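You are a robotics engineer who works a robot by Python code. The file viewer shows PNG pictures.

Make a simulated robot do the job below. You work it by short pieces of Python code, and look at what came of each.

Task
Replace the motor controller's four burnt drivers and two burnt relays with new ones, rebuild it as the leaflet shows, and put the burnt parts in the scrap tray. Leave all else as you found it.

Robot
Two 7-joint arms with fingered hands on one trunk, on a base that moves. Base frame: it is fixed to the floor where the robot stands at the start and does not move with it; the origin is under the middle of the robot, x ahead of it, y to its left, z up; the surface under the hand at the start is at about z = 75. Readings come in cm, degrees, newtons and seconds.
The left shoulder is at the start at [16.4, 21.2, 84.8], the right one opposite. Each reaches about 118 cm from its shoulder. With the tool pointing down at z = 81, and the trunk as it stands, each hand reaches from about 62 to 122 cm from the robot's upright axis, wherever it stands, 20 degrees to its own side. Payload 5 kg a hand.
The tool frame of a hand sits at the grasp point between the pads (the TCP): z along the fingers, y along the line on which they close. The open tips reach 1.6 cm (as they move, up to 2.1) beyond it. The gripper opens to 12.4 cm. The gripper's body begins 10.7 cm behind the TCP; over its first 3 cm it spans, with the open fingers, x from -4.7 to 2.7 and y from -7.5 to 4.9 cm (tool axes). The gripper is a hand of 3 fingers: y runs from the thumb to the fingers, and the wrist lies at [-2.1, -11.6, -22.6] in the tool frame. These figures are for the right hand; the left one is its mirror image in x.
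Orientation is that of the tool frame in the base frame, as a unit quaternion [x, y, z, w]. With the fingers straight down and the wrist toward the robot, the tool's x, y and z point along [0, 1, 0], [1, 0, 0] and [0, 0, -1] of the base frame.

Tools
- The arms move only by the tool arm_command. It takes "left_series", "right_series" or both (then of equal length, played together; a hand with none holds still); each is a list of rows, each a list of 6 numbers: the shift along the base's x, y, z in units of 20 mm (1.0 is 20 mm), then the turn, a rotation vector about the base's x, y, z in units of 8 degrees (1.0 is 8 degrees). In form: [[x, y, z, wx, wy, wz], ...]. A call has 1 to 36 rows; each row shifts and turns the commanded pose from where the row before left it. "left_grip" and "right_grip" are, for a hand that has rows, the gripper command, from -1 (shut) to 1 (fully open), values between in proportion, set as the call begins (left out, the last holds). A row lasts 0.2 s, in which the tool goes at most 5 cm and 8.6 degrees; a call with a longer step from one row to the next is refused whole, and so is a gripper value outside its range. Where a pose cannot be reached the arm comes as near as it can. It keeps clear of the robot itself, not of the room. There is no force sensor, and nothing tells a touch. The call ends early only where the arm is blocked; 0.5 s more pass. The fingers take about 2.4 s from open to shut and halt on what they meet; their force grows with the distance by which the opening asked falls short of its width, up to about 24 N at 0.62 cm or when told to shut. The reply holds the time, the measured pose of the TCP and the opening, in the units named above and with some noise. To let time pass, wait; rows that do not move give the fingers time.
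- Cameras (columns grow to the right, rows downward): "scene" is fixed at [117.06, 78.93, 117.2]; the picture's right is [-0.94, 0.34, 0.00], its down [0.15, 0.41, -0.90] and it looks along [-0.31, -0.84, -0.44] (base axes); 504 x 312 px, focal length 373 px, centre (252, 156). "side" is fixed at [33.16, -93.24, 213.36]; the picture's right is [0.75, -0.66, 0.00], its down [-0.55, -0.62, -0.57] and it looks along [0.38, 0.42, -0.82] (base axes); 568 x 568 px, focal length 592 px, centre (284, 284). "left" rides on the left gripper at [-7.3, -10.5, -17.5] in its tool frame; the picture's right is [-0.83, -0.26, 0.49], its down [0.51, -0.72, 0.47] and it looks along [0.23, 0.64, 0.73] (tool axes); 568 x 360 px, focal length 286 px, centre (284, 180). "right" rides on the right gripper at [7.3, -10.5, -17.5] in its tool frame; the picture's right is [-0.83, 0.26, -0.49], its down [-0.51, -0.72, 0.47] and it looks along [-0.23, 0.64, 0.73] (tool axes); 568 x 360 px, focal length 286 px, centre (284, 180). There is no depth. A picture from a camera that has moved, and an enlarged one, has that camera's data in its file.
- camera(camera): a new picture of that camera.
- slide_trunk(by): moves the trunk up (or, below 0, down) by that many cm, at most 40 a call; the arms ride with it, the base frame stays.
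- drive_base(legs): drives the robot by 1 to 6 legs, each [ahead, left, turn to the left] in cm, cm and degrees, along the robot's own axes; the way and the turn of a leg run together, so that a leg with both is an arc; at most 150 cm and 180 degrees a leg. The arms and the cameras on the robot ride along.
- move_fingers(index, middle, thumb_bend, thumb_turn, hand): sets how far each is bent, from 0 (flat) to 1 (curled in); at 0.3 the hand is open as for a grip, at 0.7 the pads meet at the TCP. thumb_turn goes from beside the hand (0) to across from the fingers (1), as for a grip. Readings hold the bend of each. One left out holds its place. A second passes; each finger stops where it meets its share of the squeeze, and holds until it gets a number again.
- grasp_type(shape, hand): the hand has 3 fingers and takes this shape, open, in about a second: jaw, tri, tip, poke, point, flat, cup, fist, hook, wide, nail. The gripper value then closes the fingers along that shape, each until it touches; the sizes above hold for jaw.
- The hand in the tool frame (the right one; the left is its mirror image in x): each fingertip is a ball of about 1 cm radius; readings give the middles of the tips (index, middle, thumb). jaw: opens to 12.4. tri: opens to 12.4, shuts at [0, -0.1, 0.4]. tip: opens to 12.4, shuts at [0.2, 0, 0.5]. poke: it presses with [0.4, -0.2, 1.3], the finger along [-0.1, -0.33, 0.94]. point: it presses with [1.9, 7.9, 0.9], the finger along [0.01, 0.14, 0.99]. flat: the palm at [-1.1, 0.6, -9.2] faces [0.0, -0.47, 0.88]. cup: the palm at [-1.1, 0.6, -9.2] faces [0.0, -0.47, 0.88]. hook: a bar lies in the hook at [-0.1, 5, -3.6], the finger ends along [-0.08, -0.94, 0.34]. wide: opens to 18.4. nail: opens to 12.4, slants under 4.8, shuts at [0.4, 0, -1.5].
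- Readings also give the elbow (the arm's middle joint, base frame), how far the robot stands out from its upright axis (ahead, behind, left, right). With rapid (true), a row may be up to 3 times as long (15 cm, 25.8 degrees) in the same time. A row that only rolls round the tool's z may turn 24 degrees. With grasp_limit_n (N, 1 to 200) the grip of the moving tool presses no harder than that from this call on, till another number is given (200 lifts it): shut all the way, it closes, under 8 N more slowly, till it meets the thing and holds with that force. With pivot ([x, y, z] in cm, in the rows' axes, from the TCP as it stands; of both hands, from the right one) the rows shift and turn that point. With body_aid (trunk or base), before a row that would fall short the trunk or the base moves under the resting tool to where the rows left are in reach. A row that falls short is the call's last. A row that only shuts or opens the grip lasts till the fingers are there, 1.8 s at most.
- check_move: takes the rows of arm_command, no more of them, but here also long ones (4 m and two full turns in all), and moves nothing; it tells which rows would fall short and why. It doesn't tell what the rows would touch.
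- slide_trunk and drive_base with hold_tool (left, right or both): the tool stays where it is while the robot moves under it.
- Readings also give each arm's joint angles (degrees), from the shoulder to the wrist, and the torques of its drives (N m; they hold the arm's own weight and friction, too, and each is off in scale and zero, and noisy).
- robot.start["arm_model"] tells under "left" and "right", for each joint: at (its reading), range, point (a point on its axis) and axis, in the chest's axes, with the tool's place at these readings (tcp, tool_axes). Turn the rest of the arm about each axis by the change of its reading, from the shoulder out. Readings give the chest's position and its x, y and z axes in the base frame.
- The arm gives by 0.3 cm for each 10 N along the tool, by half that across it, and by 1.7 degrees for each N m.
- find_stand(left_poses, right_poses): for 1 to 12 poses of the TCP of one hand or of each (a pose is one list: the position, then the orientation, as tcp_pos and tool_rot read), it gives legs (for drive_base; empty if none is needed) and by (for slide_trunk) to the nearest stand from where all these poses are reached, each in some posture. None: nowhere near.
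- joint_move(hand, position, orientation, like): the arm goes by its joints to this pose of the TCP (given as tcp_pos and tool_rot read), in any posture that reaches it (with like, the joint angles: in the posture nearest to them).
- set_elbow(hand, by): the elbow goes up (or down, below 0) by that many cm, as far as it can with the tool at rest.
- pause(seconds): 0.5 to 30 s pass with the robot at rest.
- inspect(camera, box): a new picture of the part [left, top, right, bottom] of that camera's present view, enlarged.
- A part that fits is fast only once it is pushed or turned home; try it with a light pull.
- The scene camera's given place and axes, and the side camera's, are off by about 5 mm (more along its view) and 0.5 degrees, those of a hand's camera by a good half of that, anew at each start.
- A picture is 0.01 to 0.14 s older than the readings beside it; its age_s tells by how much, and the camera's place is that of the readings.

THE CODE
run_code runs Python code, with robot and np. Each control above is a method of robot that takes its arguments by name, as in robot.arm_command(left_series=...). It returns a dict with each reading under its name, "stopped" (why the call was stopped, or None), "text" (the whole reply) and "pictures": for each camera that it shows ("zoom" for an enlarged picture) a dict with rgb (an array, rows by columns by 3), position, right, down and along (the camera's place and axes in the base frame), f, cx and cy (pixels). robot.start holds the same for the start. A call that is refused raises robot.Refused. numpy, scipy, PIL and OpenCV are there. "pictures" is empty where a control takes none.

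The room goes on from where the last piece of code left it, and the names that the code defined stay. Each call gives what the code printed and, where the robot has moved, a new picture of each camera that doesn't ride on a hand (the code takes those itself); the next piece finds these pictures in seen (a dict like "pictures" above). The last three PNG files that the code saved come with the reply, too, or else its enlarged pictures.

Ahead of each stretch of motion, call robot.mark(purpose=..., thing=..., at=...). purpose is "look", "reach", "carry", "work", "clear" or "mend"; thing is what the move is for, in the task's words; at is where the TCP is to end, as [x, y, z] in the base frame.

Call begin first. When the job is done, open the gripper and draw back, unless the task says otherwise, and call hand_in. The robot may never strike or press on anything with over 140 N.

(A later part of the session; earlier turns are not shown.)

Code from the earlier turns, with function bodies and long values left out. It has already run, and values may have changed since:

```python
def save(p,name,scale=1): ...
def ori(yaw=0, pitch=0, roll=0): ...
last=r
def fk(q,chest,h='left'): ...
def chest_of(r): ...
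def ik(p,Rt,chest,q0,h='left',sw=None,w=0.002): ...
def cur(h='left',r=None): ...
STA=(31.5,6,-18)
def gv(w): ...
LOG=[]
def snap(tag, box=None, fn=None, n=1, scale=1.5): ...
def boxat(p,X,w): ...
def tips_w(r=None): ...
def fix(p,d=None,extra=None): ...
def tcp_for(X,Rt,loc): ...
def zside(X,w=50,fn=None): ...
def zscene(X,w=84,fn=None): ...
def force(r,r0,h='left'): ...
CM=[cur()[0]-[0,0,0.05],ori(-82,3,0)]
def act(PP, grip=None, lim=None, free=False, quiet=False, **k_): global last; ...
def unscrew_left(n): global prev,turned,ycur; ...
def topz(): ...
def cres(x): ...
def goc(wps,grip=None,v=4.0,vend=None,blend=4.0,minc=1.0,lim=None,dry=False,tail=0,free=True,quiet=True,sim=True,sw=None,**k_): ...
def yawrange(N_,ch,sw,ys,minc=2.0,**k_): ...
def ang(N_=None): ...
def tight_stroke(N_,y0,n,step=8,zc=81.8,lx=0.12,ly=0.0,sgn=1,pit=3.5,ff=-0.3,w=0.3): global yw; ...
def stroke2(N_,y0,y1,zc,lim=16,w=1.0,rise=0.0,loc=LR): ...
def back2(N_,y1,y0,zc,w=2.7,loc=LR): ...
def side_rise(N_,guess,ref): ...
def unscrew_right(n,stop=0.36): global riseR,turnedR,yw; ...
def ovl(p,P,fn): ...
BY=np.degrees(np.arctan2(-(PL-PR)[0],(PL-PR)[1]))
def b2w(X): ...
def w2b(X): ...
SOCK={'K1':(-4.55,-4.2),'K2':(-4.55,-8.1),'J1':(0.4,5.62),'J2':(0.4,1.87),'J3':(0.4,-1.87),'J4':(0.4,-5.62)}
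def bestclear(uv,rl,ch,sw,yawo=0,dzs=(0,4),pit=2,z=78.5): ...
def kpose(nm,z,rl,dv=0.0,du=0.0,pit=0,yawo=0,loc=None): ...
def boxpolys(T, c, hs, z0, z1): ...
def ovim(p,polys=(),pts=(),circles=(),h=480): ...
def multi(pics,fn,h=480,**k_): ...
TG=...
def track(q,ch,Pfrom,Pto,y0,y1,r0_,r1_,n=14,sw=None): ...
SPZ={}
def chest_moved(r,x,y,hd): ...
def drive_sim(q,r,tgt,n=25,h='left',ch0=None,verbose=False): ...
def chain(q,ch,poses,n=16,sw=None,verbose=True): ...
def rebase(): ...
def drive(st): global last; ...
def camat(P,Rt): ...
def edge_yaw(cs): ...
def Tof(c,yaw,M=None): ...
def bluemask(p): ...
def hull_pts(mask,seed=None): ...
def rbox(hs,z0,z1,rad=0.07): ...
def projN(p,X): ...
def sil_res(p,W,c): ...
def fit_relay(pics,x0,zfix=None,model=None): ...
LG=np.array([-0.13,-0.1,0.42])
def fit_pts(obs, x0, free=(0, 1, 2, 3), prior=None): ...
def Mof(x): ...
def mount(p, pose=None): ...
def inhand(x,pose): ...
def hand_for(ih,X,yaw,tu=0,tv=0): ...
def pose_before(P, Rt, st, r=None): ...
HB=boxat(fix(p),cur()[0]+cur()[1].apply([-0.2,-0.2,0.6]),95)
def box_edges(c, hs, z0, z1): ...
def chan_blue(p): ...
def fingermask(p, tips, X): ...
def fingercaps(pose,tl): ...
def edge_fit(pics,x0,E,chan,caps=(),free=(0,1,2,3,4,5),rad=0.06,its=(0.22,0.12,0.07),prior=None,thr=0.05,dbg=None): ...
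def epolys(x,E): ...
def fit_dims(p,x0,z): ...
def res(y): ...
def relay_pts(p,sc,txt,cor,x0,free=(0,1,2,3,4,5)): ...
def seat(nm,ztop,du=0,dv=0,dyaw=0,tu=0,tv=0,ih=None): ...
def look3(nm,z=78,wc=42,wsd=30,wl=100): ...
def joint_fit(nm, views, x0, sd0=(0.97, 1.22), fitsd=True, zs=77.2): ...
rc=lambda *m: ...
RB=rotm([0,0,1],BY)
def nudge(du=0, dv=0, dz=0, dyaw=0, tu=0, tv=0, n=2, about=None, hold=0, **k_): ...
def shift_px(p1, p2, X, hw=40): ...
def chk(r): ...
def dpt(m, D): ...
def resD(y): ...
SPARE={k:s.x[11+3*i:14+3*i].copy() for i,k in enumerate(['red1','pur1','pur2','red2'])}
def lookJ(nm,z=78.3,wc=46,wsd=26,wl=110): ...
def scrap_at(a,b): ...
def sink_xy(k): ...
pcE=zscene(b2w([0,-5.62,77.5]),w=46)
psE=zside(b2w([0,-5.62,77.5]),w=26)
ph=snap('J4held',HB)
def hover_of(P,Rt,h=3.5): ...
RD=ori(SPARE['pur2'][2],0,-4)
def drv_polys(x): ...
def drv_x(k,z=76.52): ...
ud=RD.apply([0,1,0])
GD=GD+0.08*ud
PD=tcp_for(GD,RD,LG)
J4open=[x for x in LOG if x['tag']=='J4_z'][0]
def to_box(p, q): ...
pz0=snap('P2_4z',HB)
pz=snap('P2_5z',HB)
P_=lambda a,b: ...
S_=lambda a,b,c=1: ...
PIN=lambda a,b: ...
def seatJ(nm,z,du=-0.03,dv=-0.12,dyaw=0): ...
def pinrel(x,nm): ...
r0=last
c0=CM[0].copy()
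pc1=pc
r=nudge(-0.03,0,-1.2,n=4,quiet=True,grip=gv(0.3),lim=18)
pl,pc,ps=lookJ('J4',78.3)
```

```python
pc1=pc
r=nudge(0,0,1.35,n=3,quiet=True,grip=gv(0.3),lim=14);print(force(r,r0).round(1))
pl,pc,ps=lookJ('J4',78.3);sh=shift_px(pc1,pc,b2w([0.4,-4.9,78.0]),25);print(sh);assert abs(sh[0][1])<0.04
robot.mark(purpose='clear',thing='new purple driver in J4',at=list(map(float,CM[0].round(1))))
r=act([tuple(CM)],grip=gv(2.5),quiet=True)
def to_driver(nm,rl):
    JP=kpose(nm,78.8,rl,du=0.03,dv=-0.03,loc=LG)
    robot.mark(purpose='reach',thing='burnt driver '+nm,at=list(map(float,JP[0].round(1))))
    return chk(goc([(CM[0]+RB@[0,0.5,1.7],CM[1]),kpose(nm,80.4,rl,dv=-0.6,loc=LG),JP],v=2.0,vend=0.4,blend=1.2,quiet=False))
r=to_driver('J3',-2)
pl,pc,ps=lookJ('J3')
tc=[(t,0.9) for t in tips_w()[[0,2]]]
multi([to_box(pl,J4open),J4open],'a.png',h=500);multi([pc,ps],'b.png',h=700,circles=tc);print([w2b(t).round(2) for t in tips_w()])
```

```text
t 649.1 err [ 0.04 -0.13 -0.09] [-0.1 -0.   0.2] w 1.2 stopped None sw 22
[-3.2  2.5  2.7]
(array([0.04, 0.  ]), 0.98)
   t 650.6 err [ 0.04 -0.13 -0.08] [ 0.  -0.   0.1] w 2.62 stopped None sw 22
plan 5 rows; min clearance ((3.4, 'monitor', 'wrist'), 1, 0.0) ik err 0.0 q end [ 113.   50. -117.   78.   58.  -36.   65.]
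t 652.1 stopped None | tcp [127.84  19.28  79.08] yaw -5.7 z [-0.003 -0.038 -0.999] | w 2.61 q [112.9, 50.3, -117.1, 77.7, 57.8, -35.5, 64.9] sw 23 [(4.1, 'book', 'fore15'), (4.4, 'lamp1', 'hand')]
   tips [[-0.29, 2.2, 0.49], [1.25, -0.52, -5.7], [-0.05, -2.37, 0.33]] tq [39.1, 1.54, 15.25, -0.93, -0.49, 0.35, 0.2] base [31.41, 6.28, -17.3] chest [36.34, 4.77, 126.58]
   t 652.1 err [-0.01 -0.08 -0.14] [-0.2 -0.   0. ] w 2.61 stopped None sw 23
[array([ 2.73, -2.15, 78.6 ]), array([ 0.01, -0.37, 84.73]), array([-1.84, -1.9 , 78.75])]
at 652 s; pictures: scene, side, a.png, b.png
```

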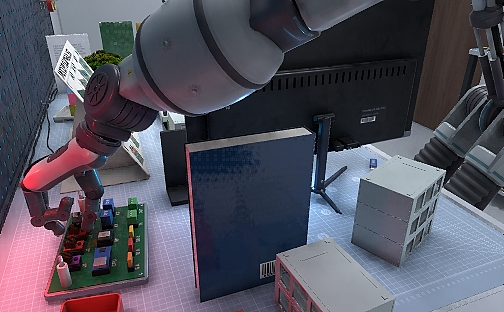

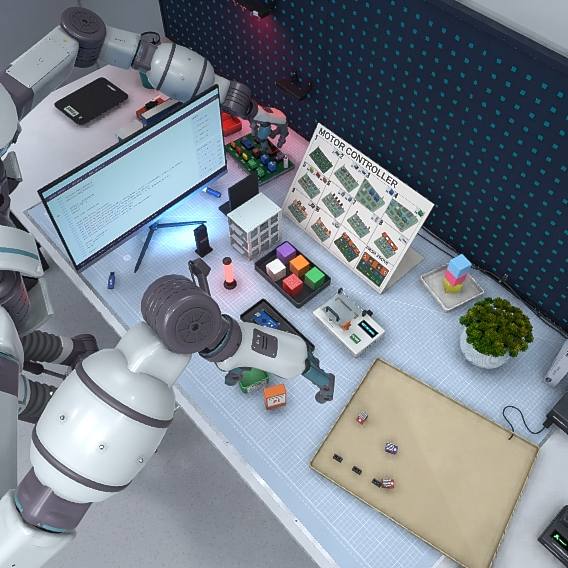

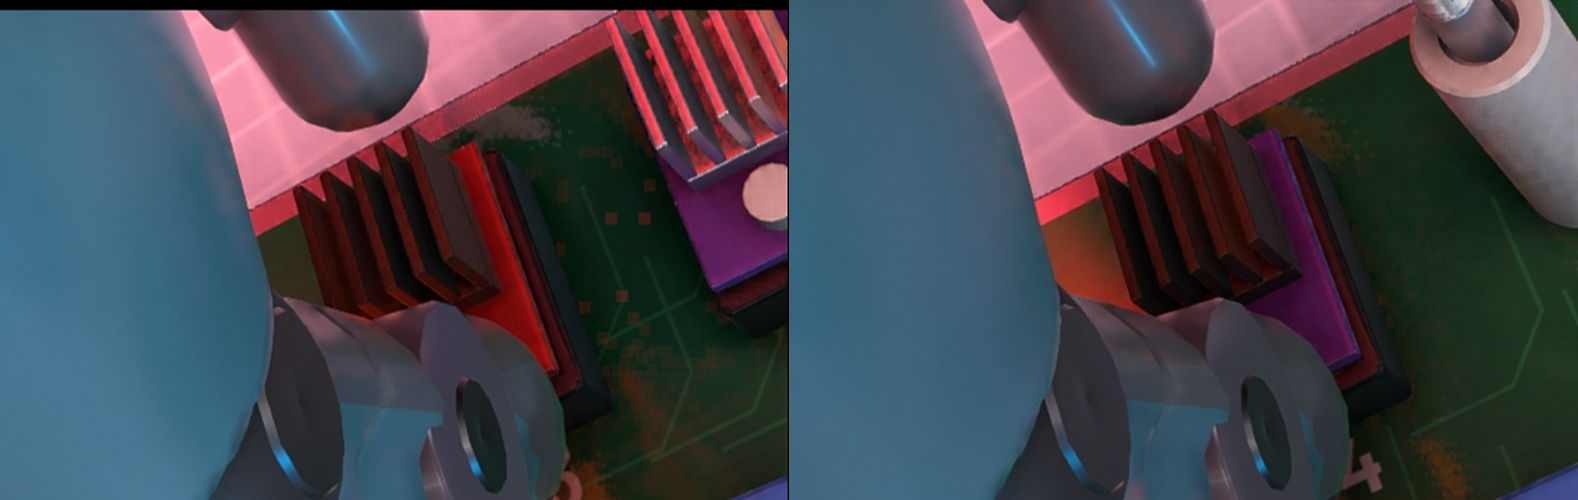

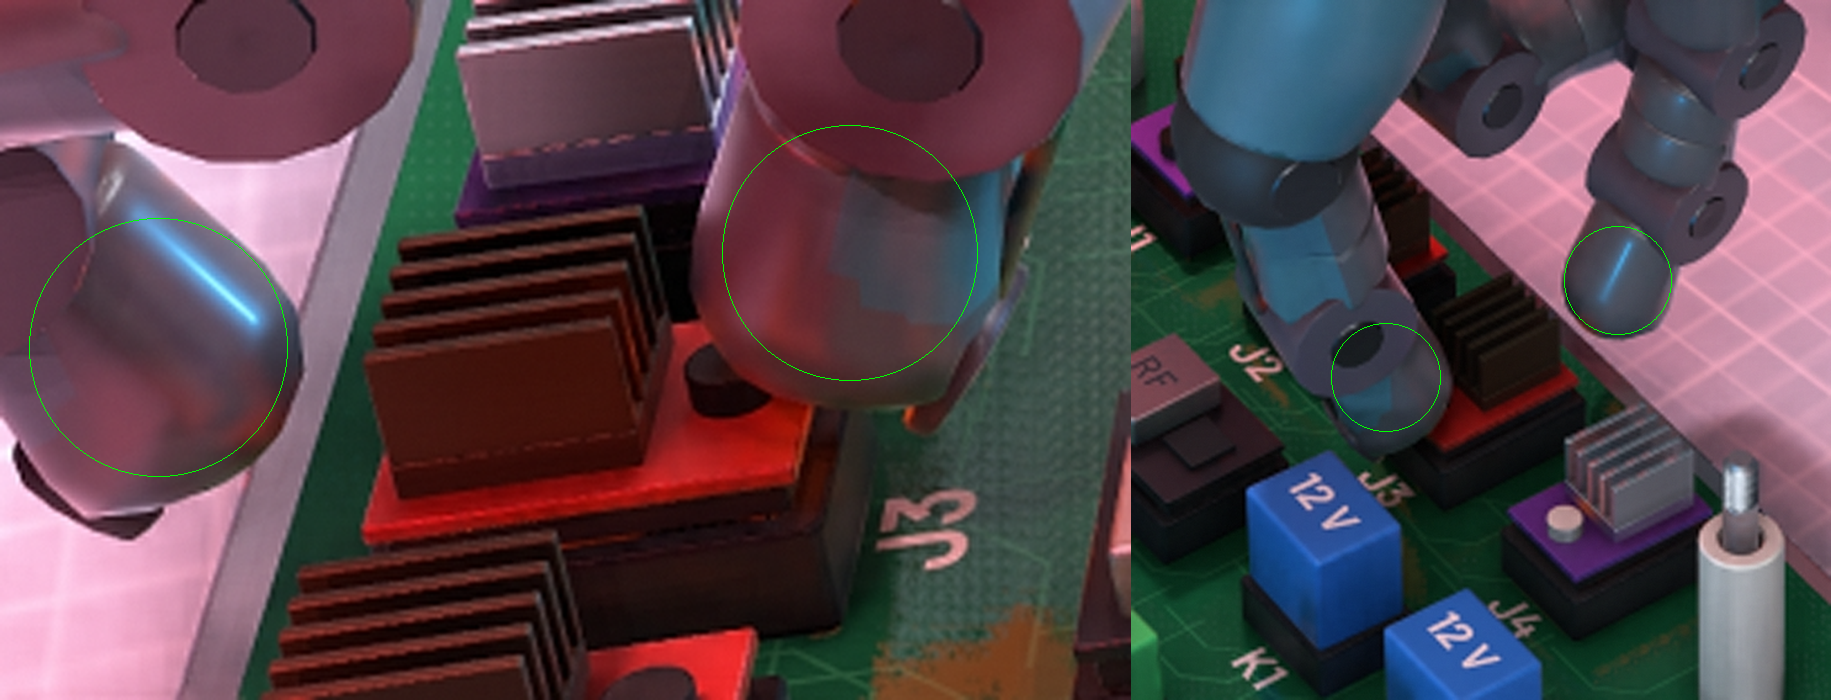

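```python
def pull_driver(nm,du=0,dv=0,dz=0):
    global pl,pc,ps
    r=chk(nudge(du,dv,dz,n=1,hold=5,grip=gv(0.3),lim=15,quiet=True));r0=r
    tw=[w2b(t).round(2) for t in tips_w()];print(tw)
    assert 2.8<tw[0][0]-tw[2][0]<3.35
    pcb=zscene(b2w([-4,0,77]),w=110)
    robot.mark(purpose='work',thing='burnt driver %s out of its socket'%nm,at=list(map(float,(CM[0]+[0,0,3]).round(1))))
    r=chk(nudge(0,0,1.15,n=4,quiet=True,grip=gv(0.3),lim=17))
    print(cur()[0]-cur('left',r0)[0],force(r,r0).round(1),r['left_fingertips'])
    pc2=zscene(b2w([-4,0,77]),w=110)
    print('board',shift_px(pcb,pc2,b2w([-4.7,5,77.5]),18),shift_px(pcb,pc2,b2w([-9.5,-4.2,78.5]),18))
    pl,pc,ps=lookJ(nm)
    multi([pl],'a.png',h=500);multi([pc,ps],'b.png',h=600)
pull_driver('J3',-0.04,0.19,0.05)
```

```text
t 653.7 err [ 0.09 -0.14 -0.09] [-0.1 -0.1  0.3] w 1.07 stopped None sw 23
[array([ 1.94, -2.  , 78.69]), array([ 0.19, -0.28, 85.54]), array([-1.22, -1.69, 78.84])]
   t 655.6 err [ 0.07  0.   -0.12] [-0.   0.1  0.2] w 0.98 stopped None sw 22
[-0.02  0.14  1.12] [ 1.7 -0.7  1.1] [[-0.27, 1.35, 0.45], [1.34, -0.25, -7.1], [0.12, -1.79, 0.3]]
board (array([0., 0.]), 1.0) (array([0., 0.]), 1.0)
at 656 s; pictures: scene, side, a.png, b.png
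```

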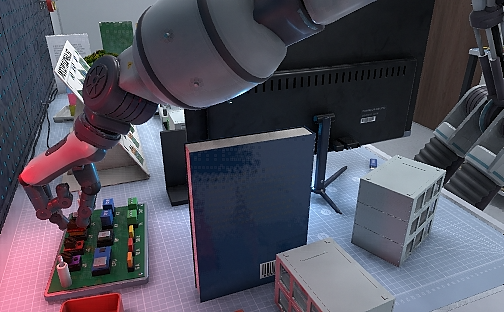

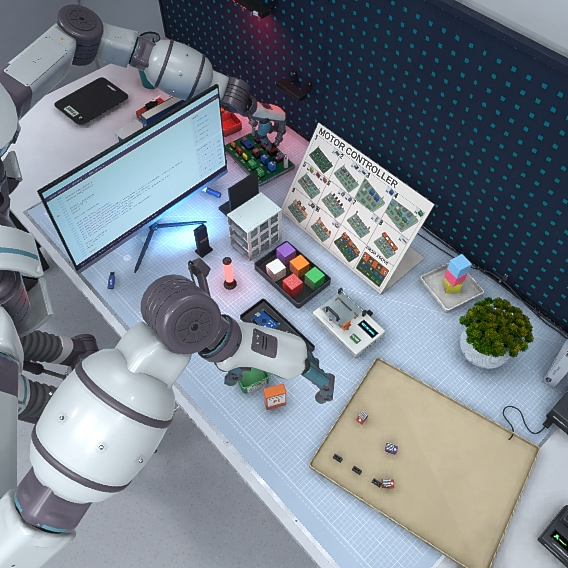

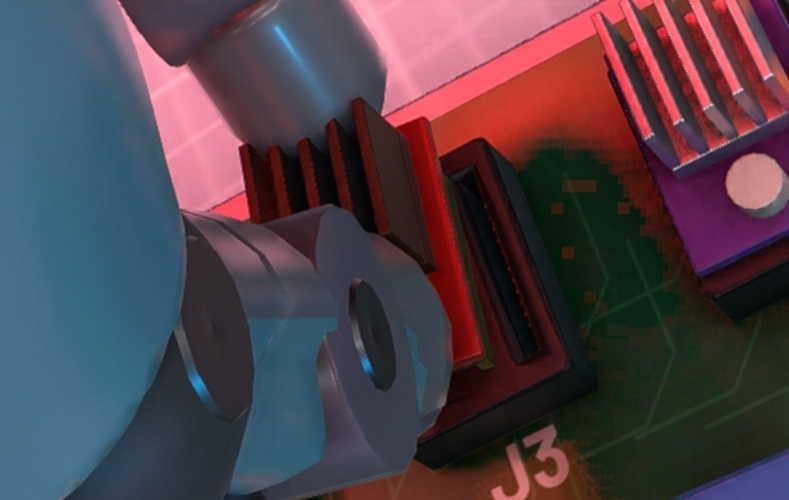

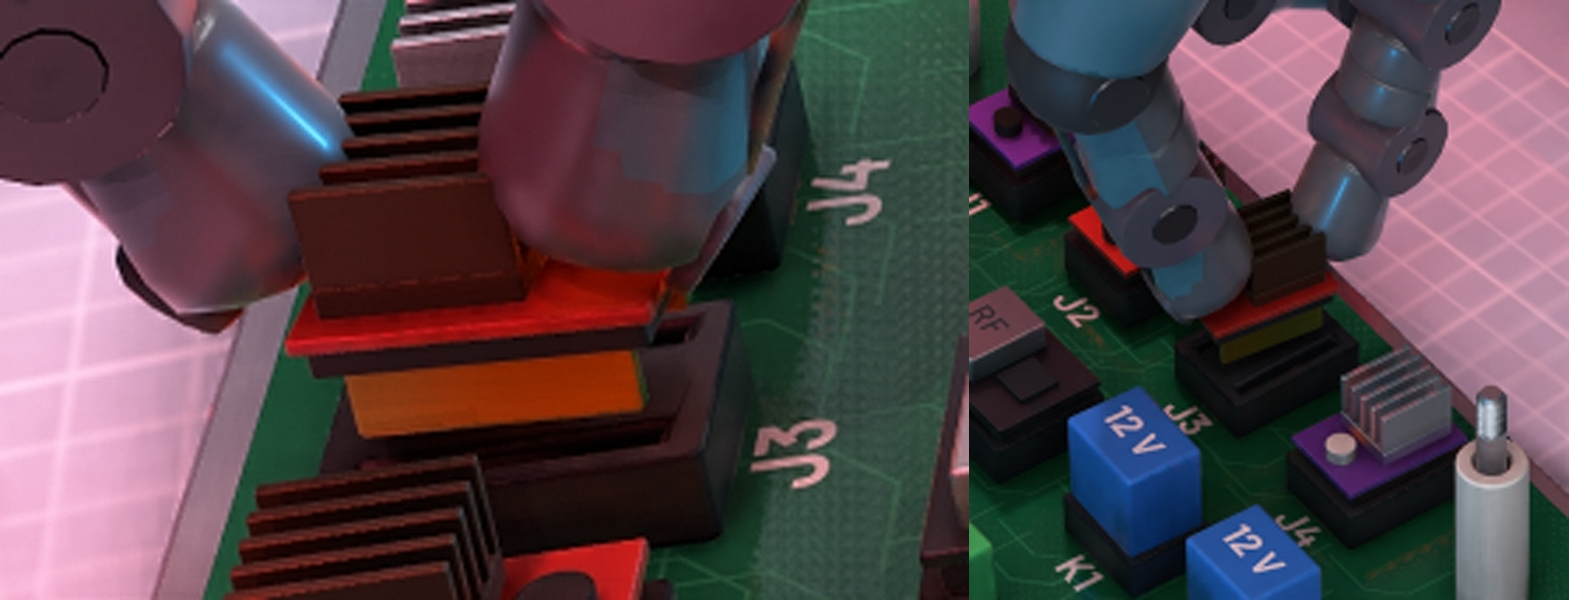

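```python
T3=(np.array([122.5,20,114.]),ori(BY,0,-2))
qT,_=ik(*T3,chest_of(last),np.array([144.4,60.8,-117.8,93.6,83.2,-53.7,52.0]),sw=9);print(qT.round(0))
sp=scrap_at(3.9,-1.4);print(sp);xy=sink_xy('red1')
for ST in [(30,-69,-10),(26,-68,-10),(23,-66,-10),(26,-66,-4)]:
    ch=chest_moved(last,*ST);q=qT.copy();tp=fk(q,ch)[2];print(ST,tp.round(1),drive_sim(q,last,ST)[:1])
    y0=BY+ST[2]+17.3
    chain(q,ch,[(tp,y0,-2),((90,-28,104),-12,-2),((*sp,89),-20,-2),((*sp,78),-20,-2),((*sp,86),-20,-2),((82,-38,88),-8,-2),((*(xy+[-1.6,-1.3]),83),10.6,-2),((*xy,78),10.6,-2),((*(xy+[1,0]),85),10.6,-2),((102,-55,103),5,-2)],n=8,sw=8)
```

```text
[ 142.   60. -113.   95.   76.  -62.   51.]
[65.863 -6.764]
(30, -69, -10) [118.6 -43.8 114. ] [(4.5, 'leaf1', 'part', np.float64(0.33))]
   [ 90 -28 104] -12 q [ 88. 106. -67. 128.  79. -48.  28.] sw 8 (11.4, 'leaf1', 'hand') 0.0
   [65.9 -6.8 89. ] -20 q [ 119.  138. -109.  118.  105.  -46.  -40.] sw 8 (6.8, 'monitor', 'wrist') 0.0
   [65.9 -6.8 78. ] -20 q [ 129.  137. -125.  112.   99.  -41.  -44.] sw 8 (6.8, 'monitor', 'wrist') 0.0
   [65.9 -6.8 86. ] -20 q [ 121.  137. -114.  117.  103.  -45.  -41.] sw 8 (6.8, 'monitor', 'wrist') 0.0
   [ 82 -38  88] -8 q [ 130.  102. -130.  141.   37.  -52.   59.] sw 8 (8.6, 'stick', 'hand') 0.0
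   [ 82.2 -66.2  83. ] 10.6 q [ 106.   45. -115.  139.   29.  -93.  123.] sw 8 (9.2, 'monitor', 'elbow') 0.7
   [ 83.8 -64.9  78. ] 10.6 q [ 101.   47. -115.  134.   23.  -89.  121.] sw 8 (7.7, 'desk', 'hand') 0.0
   [ 84.8 -64.9  85. ] 10.6 q [ 108.   49. -112.  138.   31.  -91.  119.] sw 8 (8.7, 'desk', 'hand') 0.0
   [102 -55 103] 5 q [ 130.   63. -108.  124.   56.  -73.   83.] sw 8 (15.8, 'plant', 'hand') 0.0
(26, -68, -10) [114.6 -42.8 114. ] [(4.5, 'leaf1', 'part', np.float64(0.38))]
   [ 90 -28 104] -12 q [ 77. 102. -55. 124.  78. -49.  30.] sw 8 (11.4, 'monitor', 'elbow') 0.0
   [65.9 -6.8 89. ] -20 q [ 119.  133. -110.  118.  102.  -44.  -35.] sw 8 (6.7, 'monitor', 'wrist') 0.0
   [65.9 -6.8 78. ] -20 q [ 130.  132. -126.  111.   96.  -39.  -39.] sw 8 (6.7, 'monitor', 'wrist') 0.0
   [65.9 -6.8 86. ] -20 q [ 122.  133. -114.  116.  100.  -43.  -36.] sw 8 (6.7, 'monitor', 'wrist') 0.0
   [ 82 -38  88] -8 q [ 141.   97. -138.  137.   39.  -52.   61.] sw 8 (8.6, 'stick', 'hand') 0.0
   [ 82.2 -66.2  83. ] 10.6 q [ 107.   45. -112.  134.   31.  -90.  120.] sw 8 (9.1, 'monitor', 'elbow') 0.0
   [ 83.8 -64.9  78. ] 10.6 q [ 102.   46. -113.  129.   26.  -86.  118.] sw 8 (7.7, 'desk', 'hand') 0.0
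   [ 84.8 -64.9  85. ] 10.6 q [ 108.   48. -110.  133.   33.  -88.  116.] sw 8 (8.7, 'desk', 'hand') 0.0
   [102 -55 103] 5 q [ 128.   60. -106.  118.   57.  -72.   81.] sw 8 (15.8, 'plant', 'hand') 0.0
(23, -66, -10) [111.6 -40.8 114. ] [(4.7, 'leaf1', 'part', np.float64(0.38))]
   [ 90 -28 104] -12 q [ 57.  98. -35. 121.  77. -50.  33.] sw 8 (9.8, 'monitor', 'elbow') 0.0
   [65.9 -6.8 89. ] -20 q [ 119.  129. -110.  118.   99.  -43.  -29.] sw 8 (6.7, 'monitor', 'wrist') 0.0
   [65.9 -6.8 78. ] -20 q [ 131.  129. -128.  112.   93.  -38.  -33.] sw 8 (6.7, 'monitor', 'wrist') 0.0
   [65.9 -6.8 86. ] -20 q [ 122.  129. -115.  117.   97.  -41.  -30.] sw 8 (6.7, 'monitor', 'wrist') 0.0
   [ 82 -38  88] -8 q [  9.  87.  -6. 134.  39. -53.  64.] sw 8 (8.6, 'stick', 'hand') 0.0
   [ 82.2 -66.2  83. ] 10.6 q [ 107.   42. -111.  129.   33.  -88.  118.] sw 8 (7.9, 'monitor', 'elbow') 0.0
   [ 83.8 -64.9  78. ] 10.6 q [ 102.   43. -111.  125.   28.  -84.  117.] sw 8 (7.7, 'desk', 'hand') 0.0
   [ 84.8 -64.9  85. ] 10.6 q [ 109.   45. -109.  128.   35.  -86.  114.] sw 8 (8.7, 'desk', 'hand') 0.0
   [102 -55 103] 5 q [ 127.   56. -104.  113.   58.  -71.   80.] sw 8 (15.8, 'plant', 'hand') 0.0
(26, -66, -4) [111.5 -31.7 114. ] [(4.7, 'leaf1', 'part', np.float64(0.42))]
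   [ 90 -28 104] -12 q [ 170.   88. -144.  123.   74.  -56.   33.] sw 1 (10.8, 'monitor', 'elbow') 0.0
   [65.9 -6.8 89. ] -20 q [ 119.  125. -111.  120.   98.  -42.  -28.] sw 8 (6.7, 'monitor', 'wrist') 0.0
   [65.9 -6.8 78. ] -20 q [ 133.  124. -131.  114.   91.  -38.  -31.] sw 8 (6.7, 'monitor', 'wrist') 0.0
   [65.9 -6.8 86. ] -20 q [ 123.  124. -116.  119.   96.  -41.  -29.] sw 8 (6.7, 'monitor', 'wrist') 0.0
   [ 82 -38  88] -8 q [ 88.  84. -86. 136.  38. -55.  66.] sw 8 (7.6, 'monitor', 'elbow') 0.0
   [ 82.2 -66.2  83. ] 10.6 q [ 108.   35. -112.  130.   33.  -90.  120.] sw 8 (6.8, 'monitor', 'elbow') 0.0
   [ 83.8 -64.9  78. ] 10.6 q [ 104.   36. -114.  125.   28.  -86.  118.] sw 8 (7.7, 'desk', 'hand') 0.0
   [ 84.8 -64.9  85. ] 10.6 q [ 110.   37. -110.  129.   35.  -88.  116.] sw 8 (8.7, 'desk', 'hand') 0.0
   [102 -55 103] 5 q [ 125.   49. -102.  114.   57.  -72.   82.] sw 8 (15.8, 'plant', 'hand') 0.0
at 656 s; pictures: none, as the robot has not moved
```

```python
def gocc(w,**k_):
    kk={a:b for a,b in k_.items() if a in('v','vend','blend','minc')}
    rows=goc(w,dry=True,**kk);assert rows is not None,'clearance'
    t=robot.check_move(left_series=rows[:36])['text'];assert t.startswith('every'),t
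    return chk(goc(w,sim=False,quiet=False,**k_))
def to_scrap(nm,rl,ST,sp,via,T,yaw=-20):
    global pcE,psE,ph
    SP=np.array([*sp,77.95])
    robot.mark(purpose='carry',thing='burnt driver %s to the scrap tray'%nm,at=list(map(float,SP.round(1))))
    w=[(CM[0]+[-0.3,0.1,4.0],CM[1])]+[(np.array(v,float),CM[1]) for v in via]+[T]
    r=gocc(w,blend=5,grip=gv(0.3),lim=10)
    pcE=zscene(b2w([0,SOCK[nm][1],77.5]),w=46);psE=zside(b2w([0,SOCK[nm][1],77.5]),w=26);ph=snap(nm+'held',HB)
    assert drive_sim(np.array(r['left_joint angles']),r,ST)[0][0]>3
    r=chk(drive(ST))
    Rs_=ori(yaw,0,rl)
    return gocc([(np.array([90,-28,104.]),ori(yaw*0.55,0,rl)),(SP+[1,-1.2,11],Rs_),(SP,Rs_)],blend=9,vend=0.4)
r=to_scrap('J3',-2,(27,-68.5,-10),sp,[(125.6,20,89),(124.0,20,100)],T3)
p=snap('drop4');p=snap('drop4z',boxat(fix(p),cur()[0],240));save(p,'a.png',1.5);multi([pcE,psE],'b.png',h=600)
```

```text
plan 12 rows; min clearance ((1.9, 'lamp1', 'hand'), 2, 0.0) ik err 0.0 q end [ 140.   61. -110.   95.   75.  -63.   51.]
t 658.5 stopped None | tcp [122.5   19.92 113.86] yaw -5.5 z [-0.005 -0.037 -0.999] | w 0.98 q [141.4, 60.6, -111.1, 94.7, 75.9, -63.2, 50.8] sw 8 [(9.9, 'monitor', 'upper'), (11.5, 'lamp2', 'hand')]
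   tips [[-0.27, 1.35, 0.45], [1.34, -0.25, -7.1], [-0.14, -1.76, 0.33]] tq [33.82, -12.41, 17.83, -2.85, -0.52, 0.67, 0.17] base [31.41, 6.28, -17.3] chest [36.56, 4.77, 126.08]
   t 658.5 err [ 0.   -0.08 -0.14] [-0.1  0.1  0.2] w 0.98 stopped None sw 8
sim [(4.3, 'leaf1', 'part', np.float64(0.38))]
t 665.8 stopped None | tcp [115.5  -43.34 113.84] yaw 1.8 z [ 0.002 -0.035 -0.999] | w 0.95 q [141.4, 60.7, -111.1, 94.8, 75.9, -63.2, 50.8] sw 8 [(13.2, 'leaf1', 'hand'), (19.2, 'wall', 'hand')]
   tips [[-0.27, 1.35, 0.45], [1.34, -0.25, -7.1], [-0.02, -1.83, 0.3]] tq [33.48, -11.38, 18.29, -2.58, -0.74, 0.66, 0.28] base [27.05, -68.56, -10.0] chest [32.12, -69.31, 126.14]
plan 23 rows; min clearance ((6.8, 'monitor', 'wrist'), 22, 0.0) ik err 0.0 q end [ 142.  140. -125.  112.   90.  -52.  -39.]
t 671.5 stopped None | tcp [66.02 -6.75 78.08] yaw -20.2 z [-0.011 -0.037 -0.999] | w 1.07 q [131.5, 134.3, -124.8, 111.7, 96.5, -42.0, -40.3] sw 6 [(6.6, 'monitor', 'wrist'), (7.4, 'bulge', 'wrist')]
   tips [[-0.36, 1.26, 0.58], [1.34, -0.25, -7.1], [-0.07, -1.69, 0.31]] tq [-10.02, -10.62, 15.7, 6.41, 0.71, 0.52, 0.06] base [27.05, -68.56, -10.0] chest [32.13, -69.25, 125.95]
   t 671.5 err [0.16 0.01 0.13] [-0.2 -0.1 -0.2] w 1.07 stopped None sw 6
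at 672 s; pictures: scene, side, a.png, b.png
```

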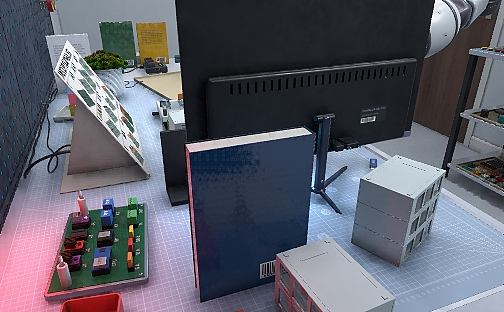

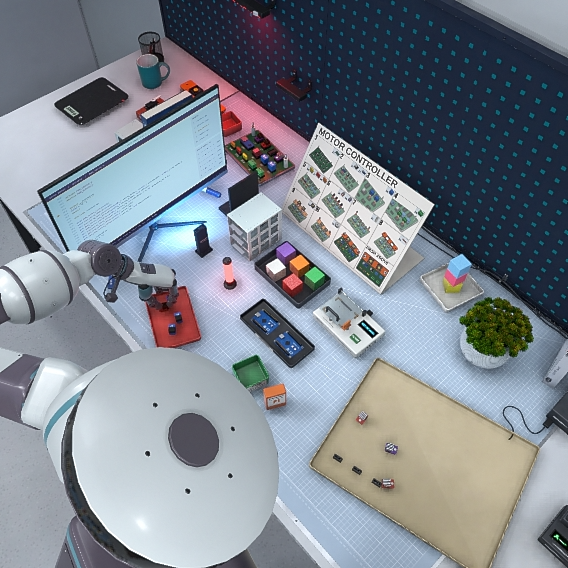

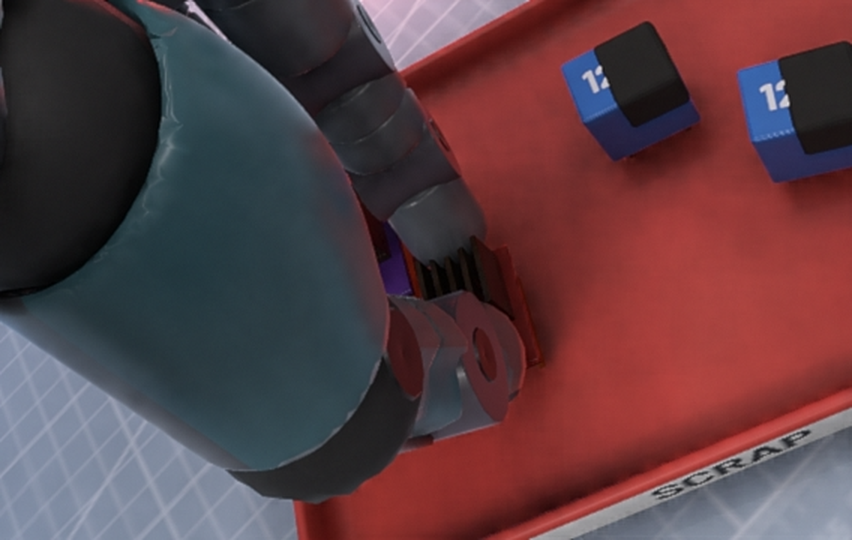

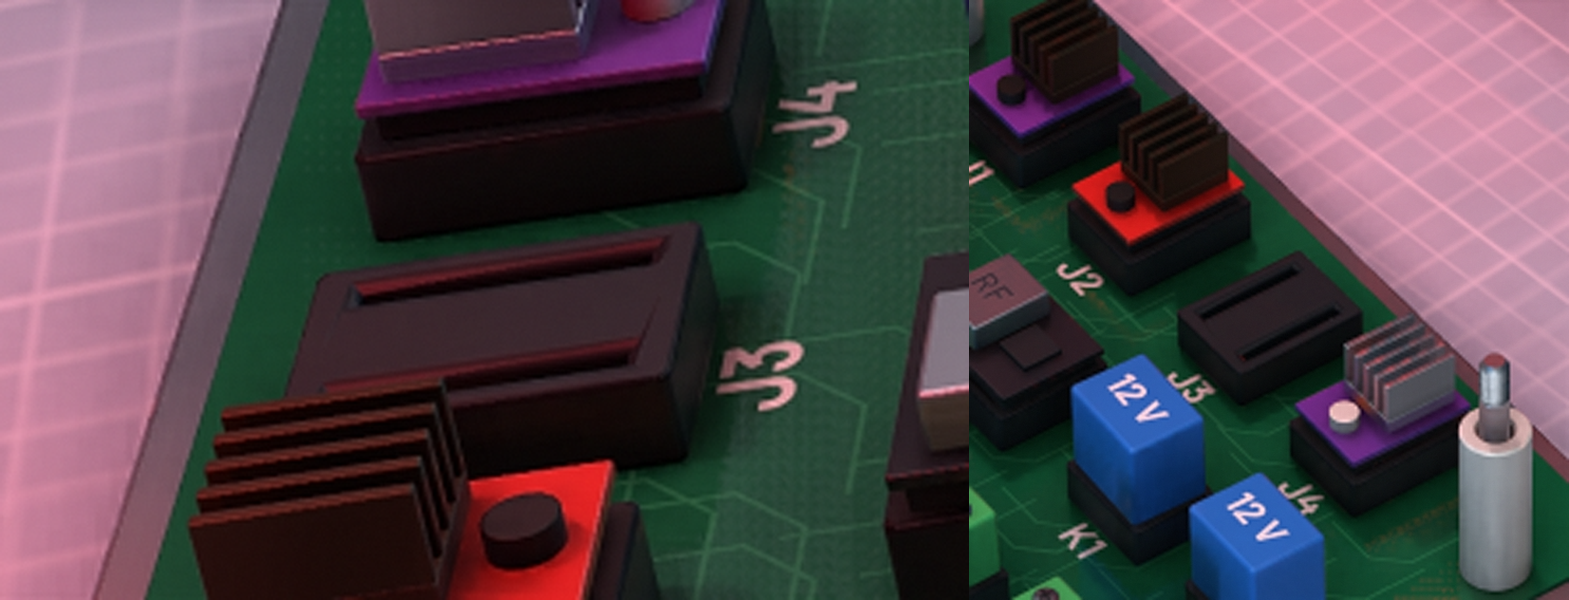

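```python
def to_spare(k,nm,rl,via,col):
    global RD,GD,PD,ud,pz
    robot.mark(purpose='clear',thing='burnt driver %s in the scrap tray'%nm,at=list(map(float,CM[0].round(1))))
    act([tuple(CM)],grip=gv(2.5),quiet=True)
    print('moved?',shift_px(SPZ[k],zside(TG[k][0],w=40),np.array([*SPARE[k][:2],77]),70))
    RD=ori(SPARE[k][2],0,rl);ud=RD.apply([0,1,0]);GD=np.array([*sink_xy(k),77.7]);PD=tcp_for(GD,RD,LG);HV=hover_of(PD,RD)
    w=[(CM[0]+[0.3,-0.5,7],CM[1])]+[(np.array(p_,float),ori(y_,0,rl)) for p_,y_ in via]+[(HV,RD)]
    robot.mark(purpose='reach',thing='new %s driver for %s'%(col,nm),at=list(map(float,PD.round(1))))
    r=gocc(w,blend=8)
    p=snap(k+'_1',fn='l.png',scale=2);pz=snap(k+'_1z',boxat(fix(p),GD-[0,0,0.6],95))
    multi([mount(pz)],'a.png',h=720,polys=drv_polys(drv_x(k)))
to_spare('red1','J3',-2,[((80,-36,89.5),-8),((82.3,-60,85.5),8)],'red')
```

```text
t 673.0 err [0.1  0.02 0.08] [-0.2 -0.  -0. ] w 2.65 stopped None sw 6
moved? (array([0., 0.]), 1.0)
plan 21 rows; min clearance ((6.8, 'monitor', 'wrist'), 1, 0.0) ik err 0.0 q end [ 119.   40. -127.  135.   33.  -85.  131.]
t 677.7 stopped None | tcp [ 82.23 -66.18  81.73] yaw 10.4 z [ 0.003 -0.034 -0.999] | w 2.66 q [108.1, 44.8, -115.0, 134.6, 30.0, -89.5, 121.7] sw 10 [(11.3, 'desk', 'hand'), (22.0, 'plant', 'hand')]
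   tips [[-0.16, 2.21, 0.54], [1.16, -0.38, -5.65], [0.02, -2.46, 0.28]] tq [29.33, -0.64, 12.69, 6.9, -1.03, -0.57, 0.19] base [27.05, -68.56, -10.0] chest [32.02, -69.28, 125.98]
   t 677.7 err [-0.01 -0.09  0.11] [ 0.   0.2 -0.3] w 2.66 stopped None sw 10
at 678 s; pictures: scene, side, l.png, a.png
```

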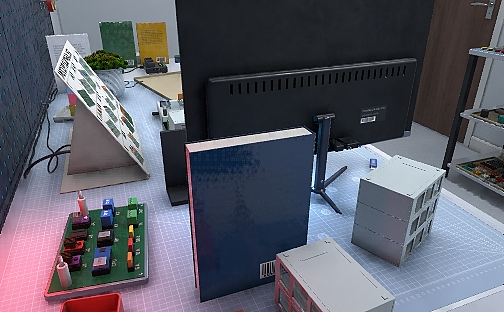

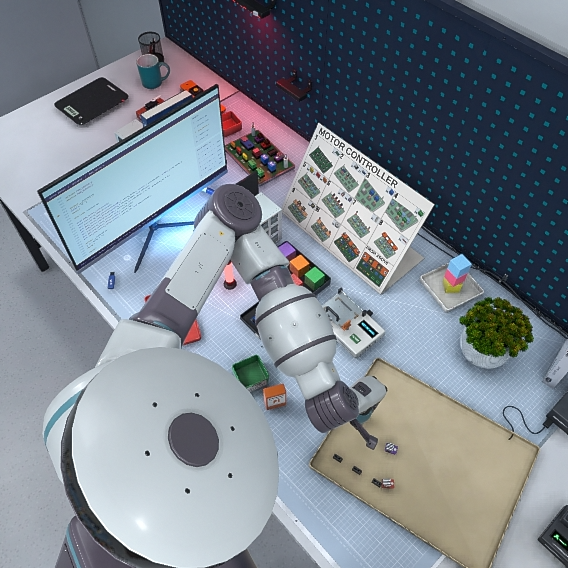

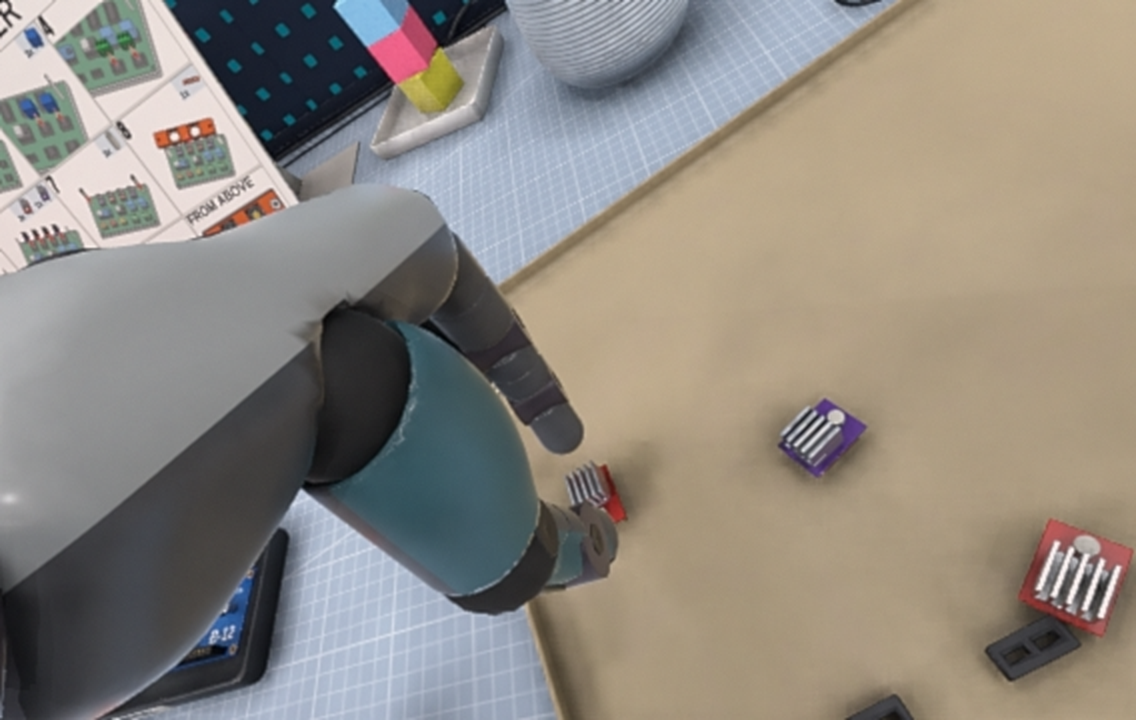

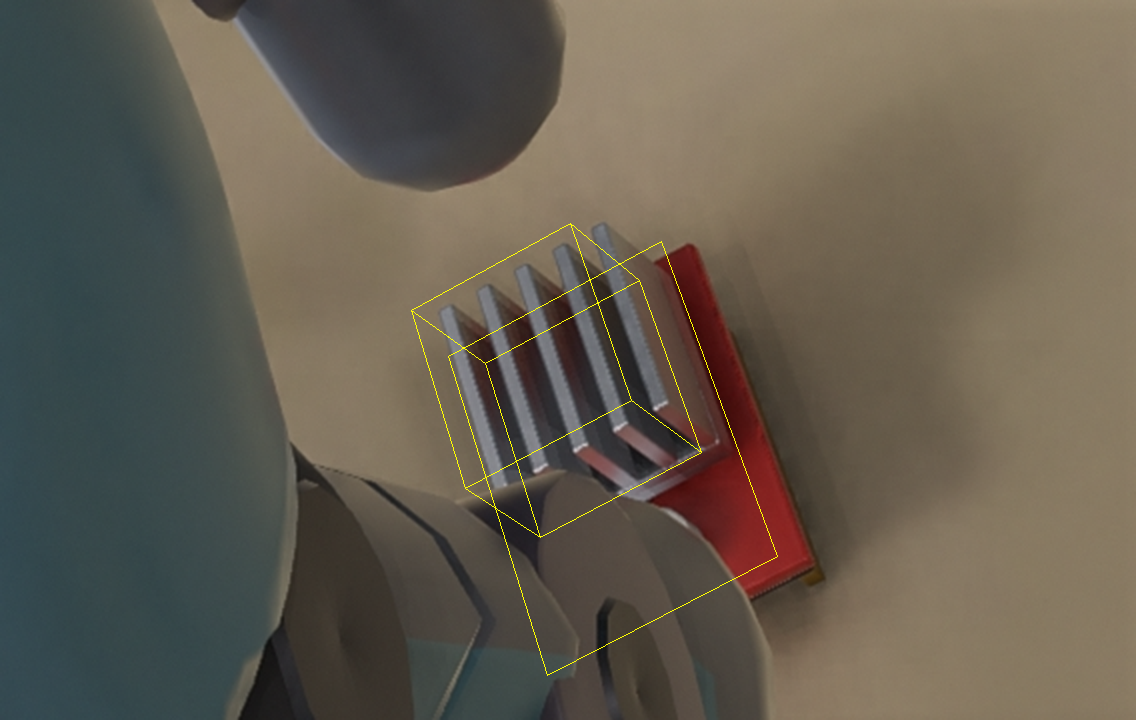

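```python
p=LOG[-2];ZR2=snap('red2_side',[470,245,568,345]);ZP1=snap('pur1_side',boxat(fix(p),np.array([*SPARE['pur1'][:2],77]),80))
def refit(k,L,z=76.56):
    x,e=fit_pts([(mount(pz),2,L)],drv_x(k,z),free=(0,1,3));print(x.round(2),e);return x
def lower_on(x,rl):
    global RD,GD,PD,ud,pz
    RD=ori(x[3],0,rl);ud=RD.apply([0,1,0]);GD=x[:3]+Mof(x)@[0.4,0,0];GD[2]=77.68;PD=tcp_for(GD,RD,LG)
    r=chk(goc([(PD+[0,0,1.9],RD),(PD,RD)],v=2.0,vend=0.4,blend=1.2))
    pz=snap('low',HB);multi([pz,to_box(J4open,pz)],'a.png',h=560);print(tips_w().round(2))
x=refit('red1',[(S_(1,1),(439,311)),(S_(1,-1),(605,222)),(S_(-1,-1),(667,403)),(P_(1,-1),(692,243)),(P_(-1,-1),(811,561))])
lower_on(x,-2)
multi([ZR2],'b.png',h=700)
```

```text
[ 83.25 -65.28  76.56  10.46   0.     0.  ] [ 2. -0. -2.  2. -1. -0.  1. -1.  0. -1.]
plan 4 rows; min clearance ((7.8, 'desk', 'hand'), 4, 0.0) ik err 0.0 q end [ 106.   45. -117.  131.   26.  -86.  121.]
   t 678.9 err [-0.14 -0.05 -0.01] [-0.1  0.  -0.2] w 2.66 stopped None sw 11
[[ 85.79 -64.88  77.56]
 [ 82.97 -63.82  83.69]
 [ 81.16 -65.53  77.81]]
at 679 s; pictures: scene, side, a.png, b.png
```

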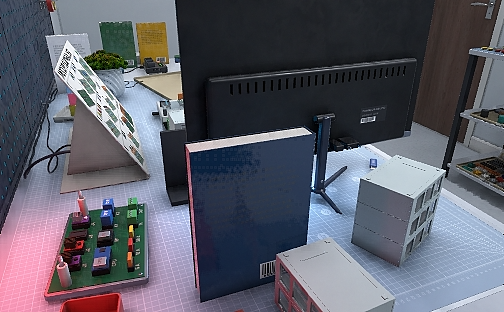

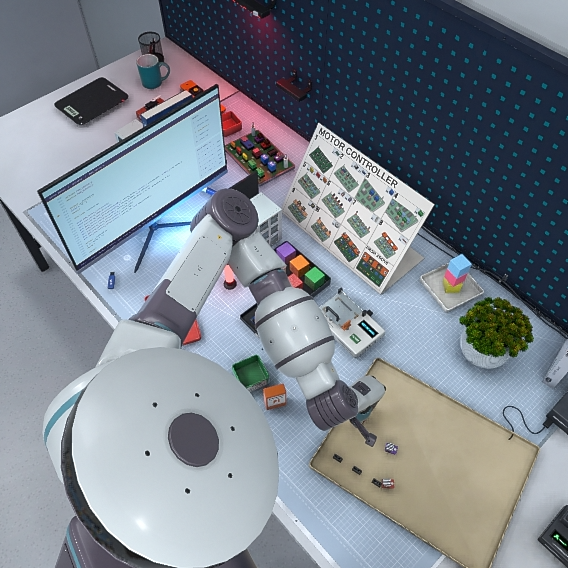

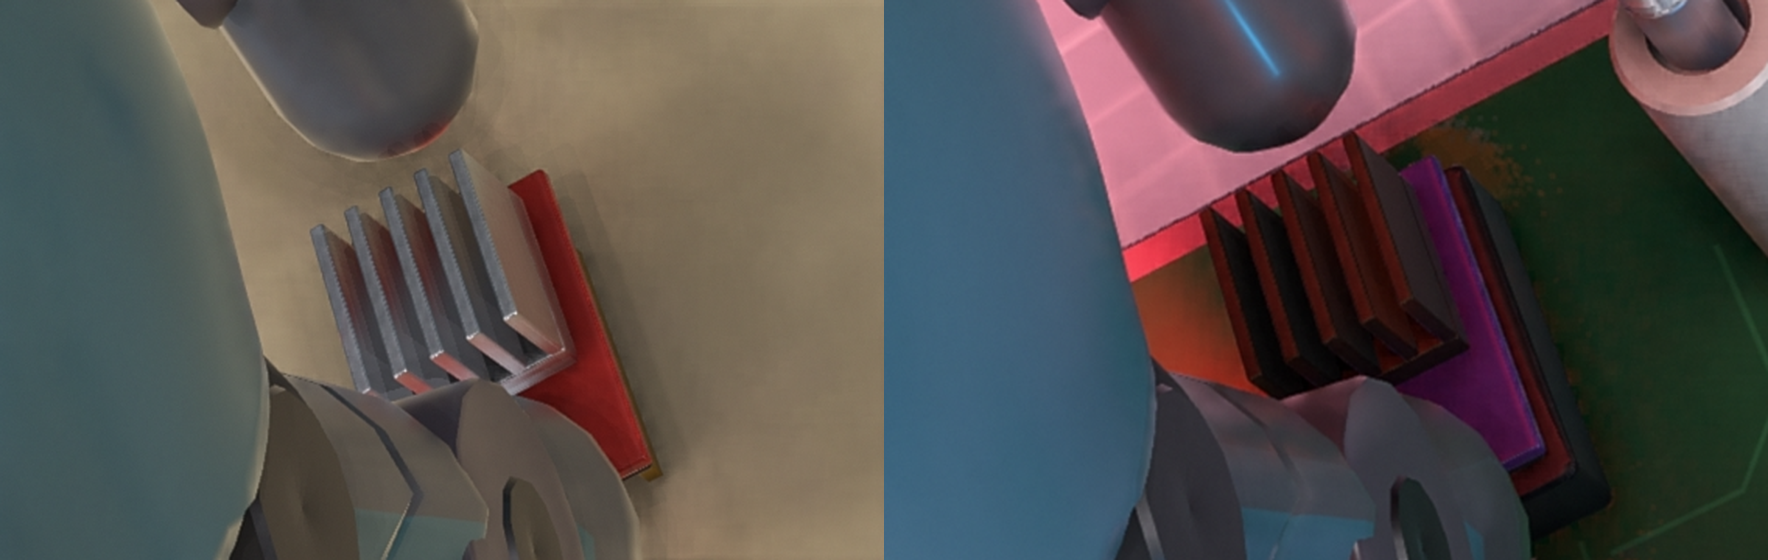

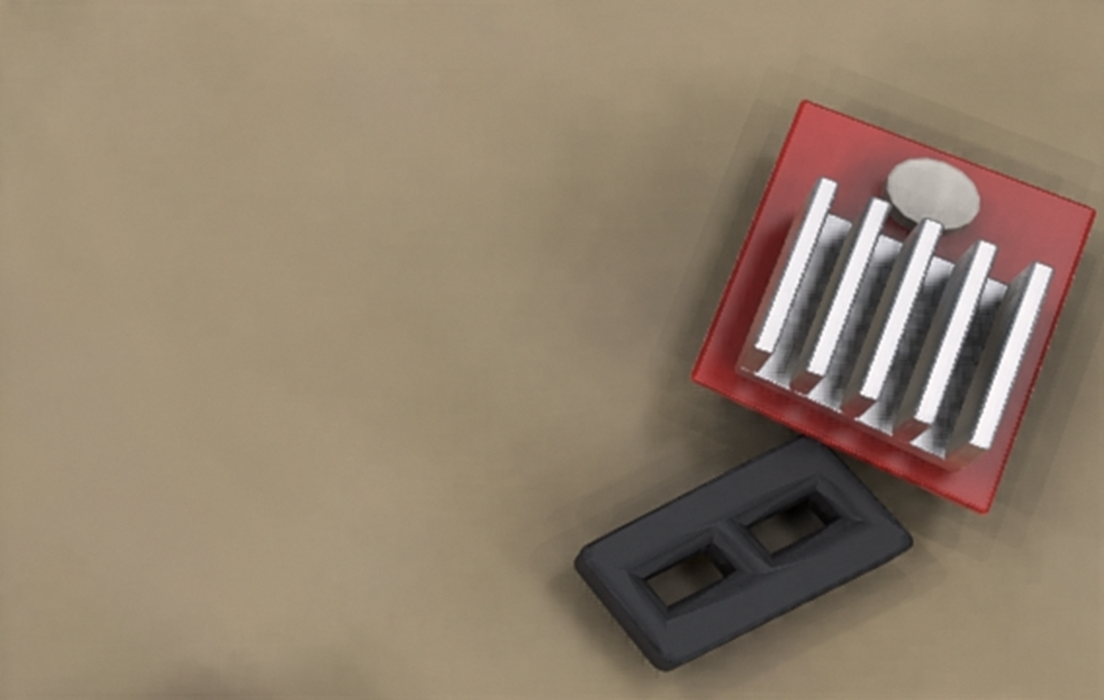

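```python
def close_on(du=0,dv=0,dz=0):
    global pz
    vd=RD.apply([1,0,0]);vd[2]=0
    r=chk(act([(CM[0]+du*ud+dv*vd+[0,0,dz],CM[1])]*6,grip=gv(0.3),lim=8));pz=snap('closed',HB)
    t=np.array(r['left_fingertips']);assert 2.9<t[0,1]-t[2,1]<3.4 and abs(t[0,0]-t[2,0])<0.6
    return pz
def to_board(nm,rl,col,via,Ty):
    global pz,pz0
    robot.mark(purpose='carry',thing='new %s driver to socket %s'%(col,nm),at=list(map(float,kpose(nm,78.8,rl,loc=LG)[0].round(1))))
    TP=pose_before([123,Ty,114],ori(BY,0,rl),STA)
    r=gocc([(CM[0]+[0,0,7],CM[1])]+[(np.array(p_,float),ori(y_,0,rl)) for p_,y_ in via]+[TP],blend=9,lim=9,grip=gv(0.3))
    pz0=snap('up',HB)
    assert drive_sim(np.array(r['left_joint angles']),r,STA)[0][0]>3
    r=chk(drive((31.6,6.2,-18)))
    pz=snap('back',HB);multi([pz],'a.png',h=720)
pzc=close_on(-0.05,0.03,-0.04)
to_board('J3',-2,'red',[((100,-55,103),5)],20)
multi([pzc,pz0],'b.png',h=500)
```

```text
t 681.2 stopped None | tcp [ 83.6  -65.03  78.01] yaw 10.2 z [ 0.006 -0.036 -0.999] | w 1.29 q [105.8, 45.5, -116.8, 131.0, 26.3, -85.7, 121.1] sw 11 [(7.6, 'desk', 'hand'), (20.6, 'plant', 'hand')]
   tips [[-0.32, 1.4, 0.51], [1.16, -0.3, -7.0], [-0.01, -1.74, 0.31]] tq [29.19, 1.73, 12.87, 8.3, -1.02, -0.51, 0.16] base [27.05, -68.56, -10.0] chest [32.03, -69.29, 125.95]
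   t 681.2 err [-0.01  0.01 -0.04] [-0.1  0.  -0.2] w 1.29 stopped None sw 11
plan 17 rows; min clearance ((9.2, 'desk', 'hand'), 1, 0.0) ik err 0.0 q end [ 134.   62. -101.   94.   73.  -67.   49.]
t 685.1 stopped None | tcp [115.7  -42.   114.22] yaw 2.7 z [-0.002 -0.042 -0.999] | w 1.11 q [133.5, 62.2, -100.9, 93.9, 73.2, -66.8, 49.0] sw 2 [(13.2, 'leaf1', 'hand'), (18.9, 'wall', 'hand')]
   tips [[-0.32, 1.4, 0.51], [1.19, -0.2, -7.09], [0.08, -1.7, 0.31]] tq [33.95, -9.57, 17.85, -1.22, -0.58, 0.76, 0.31] base [27.05, -68.56, -10.0] chest [32.05, -69.25, 126.56]
   t 685.1 err [-0.01 -0.04  0.22] [-0.4  0.2  0.4] w 1.11 stopped None sw 2
sim [(4.7, 'leaf1', 'part', np.float64(0.46))]
t 691.8 stopped None | tcp [123.52  19.45 114.07] yaw -5.7 z [-0.002 -0.034 -0.999] | w 1.25 q [133.5, 62.2, -101.0, 94.0, 72.8, -66.9, 49.0] sw 2 [(9.6, 'monitor', 'upper'), (11.1, 'wall', 'hand')]
   tips [[-0.32, 1.4, 0.51], [1.19, -0.2, -7.09], [0.08, -1.7, 0.31]] tq [34.11, -9.47, 18.12, -0.55, -0.51, 0.8, 0.1] base [32.33, 5.72, -18.4] chest [36.78, 4.36, 126.6]
at 692 s; pictures: scene, side, a.png, b.png
```

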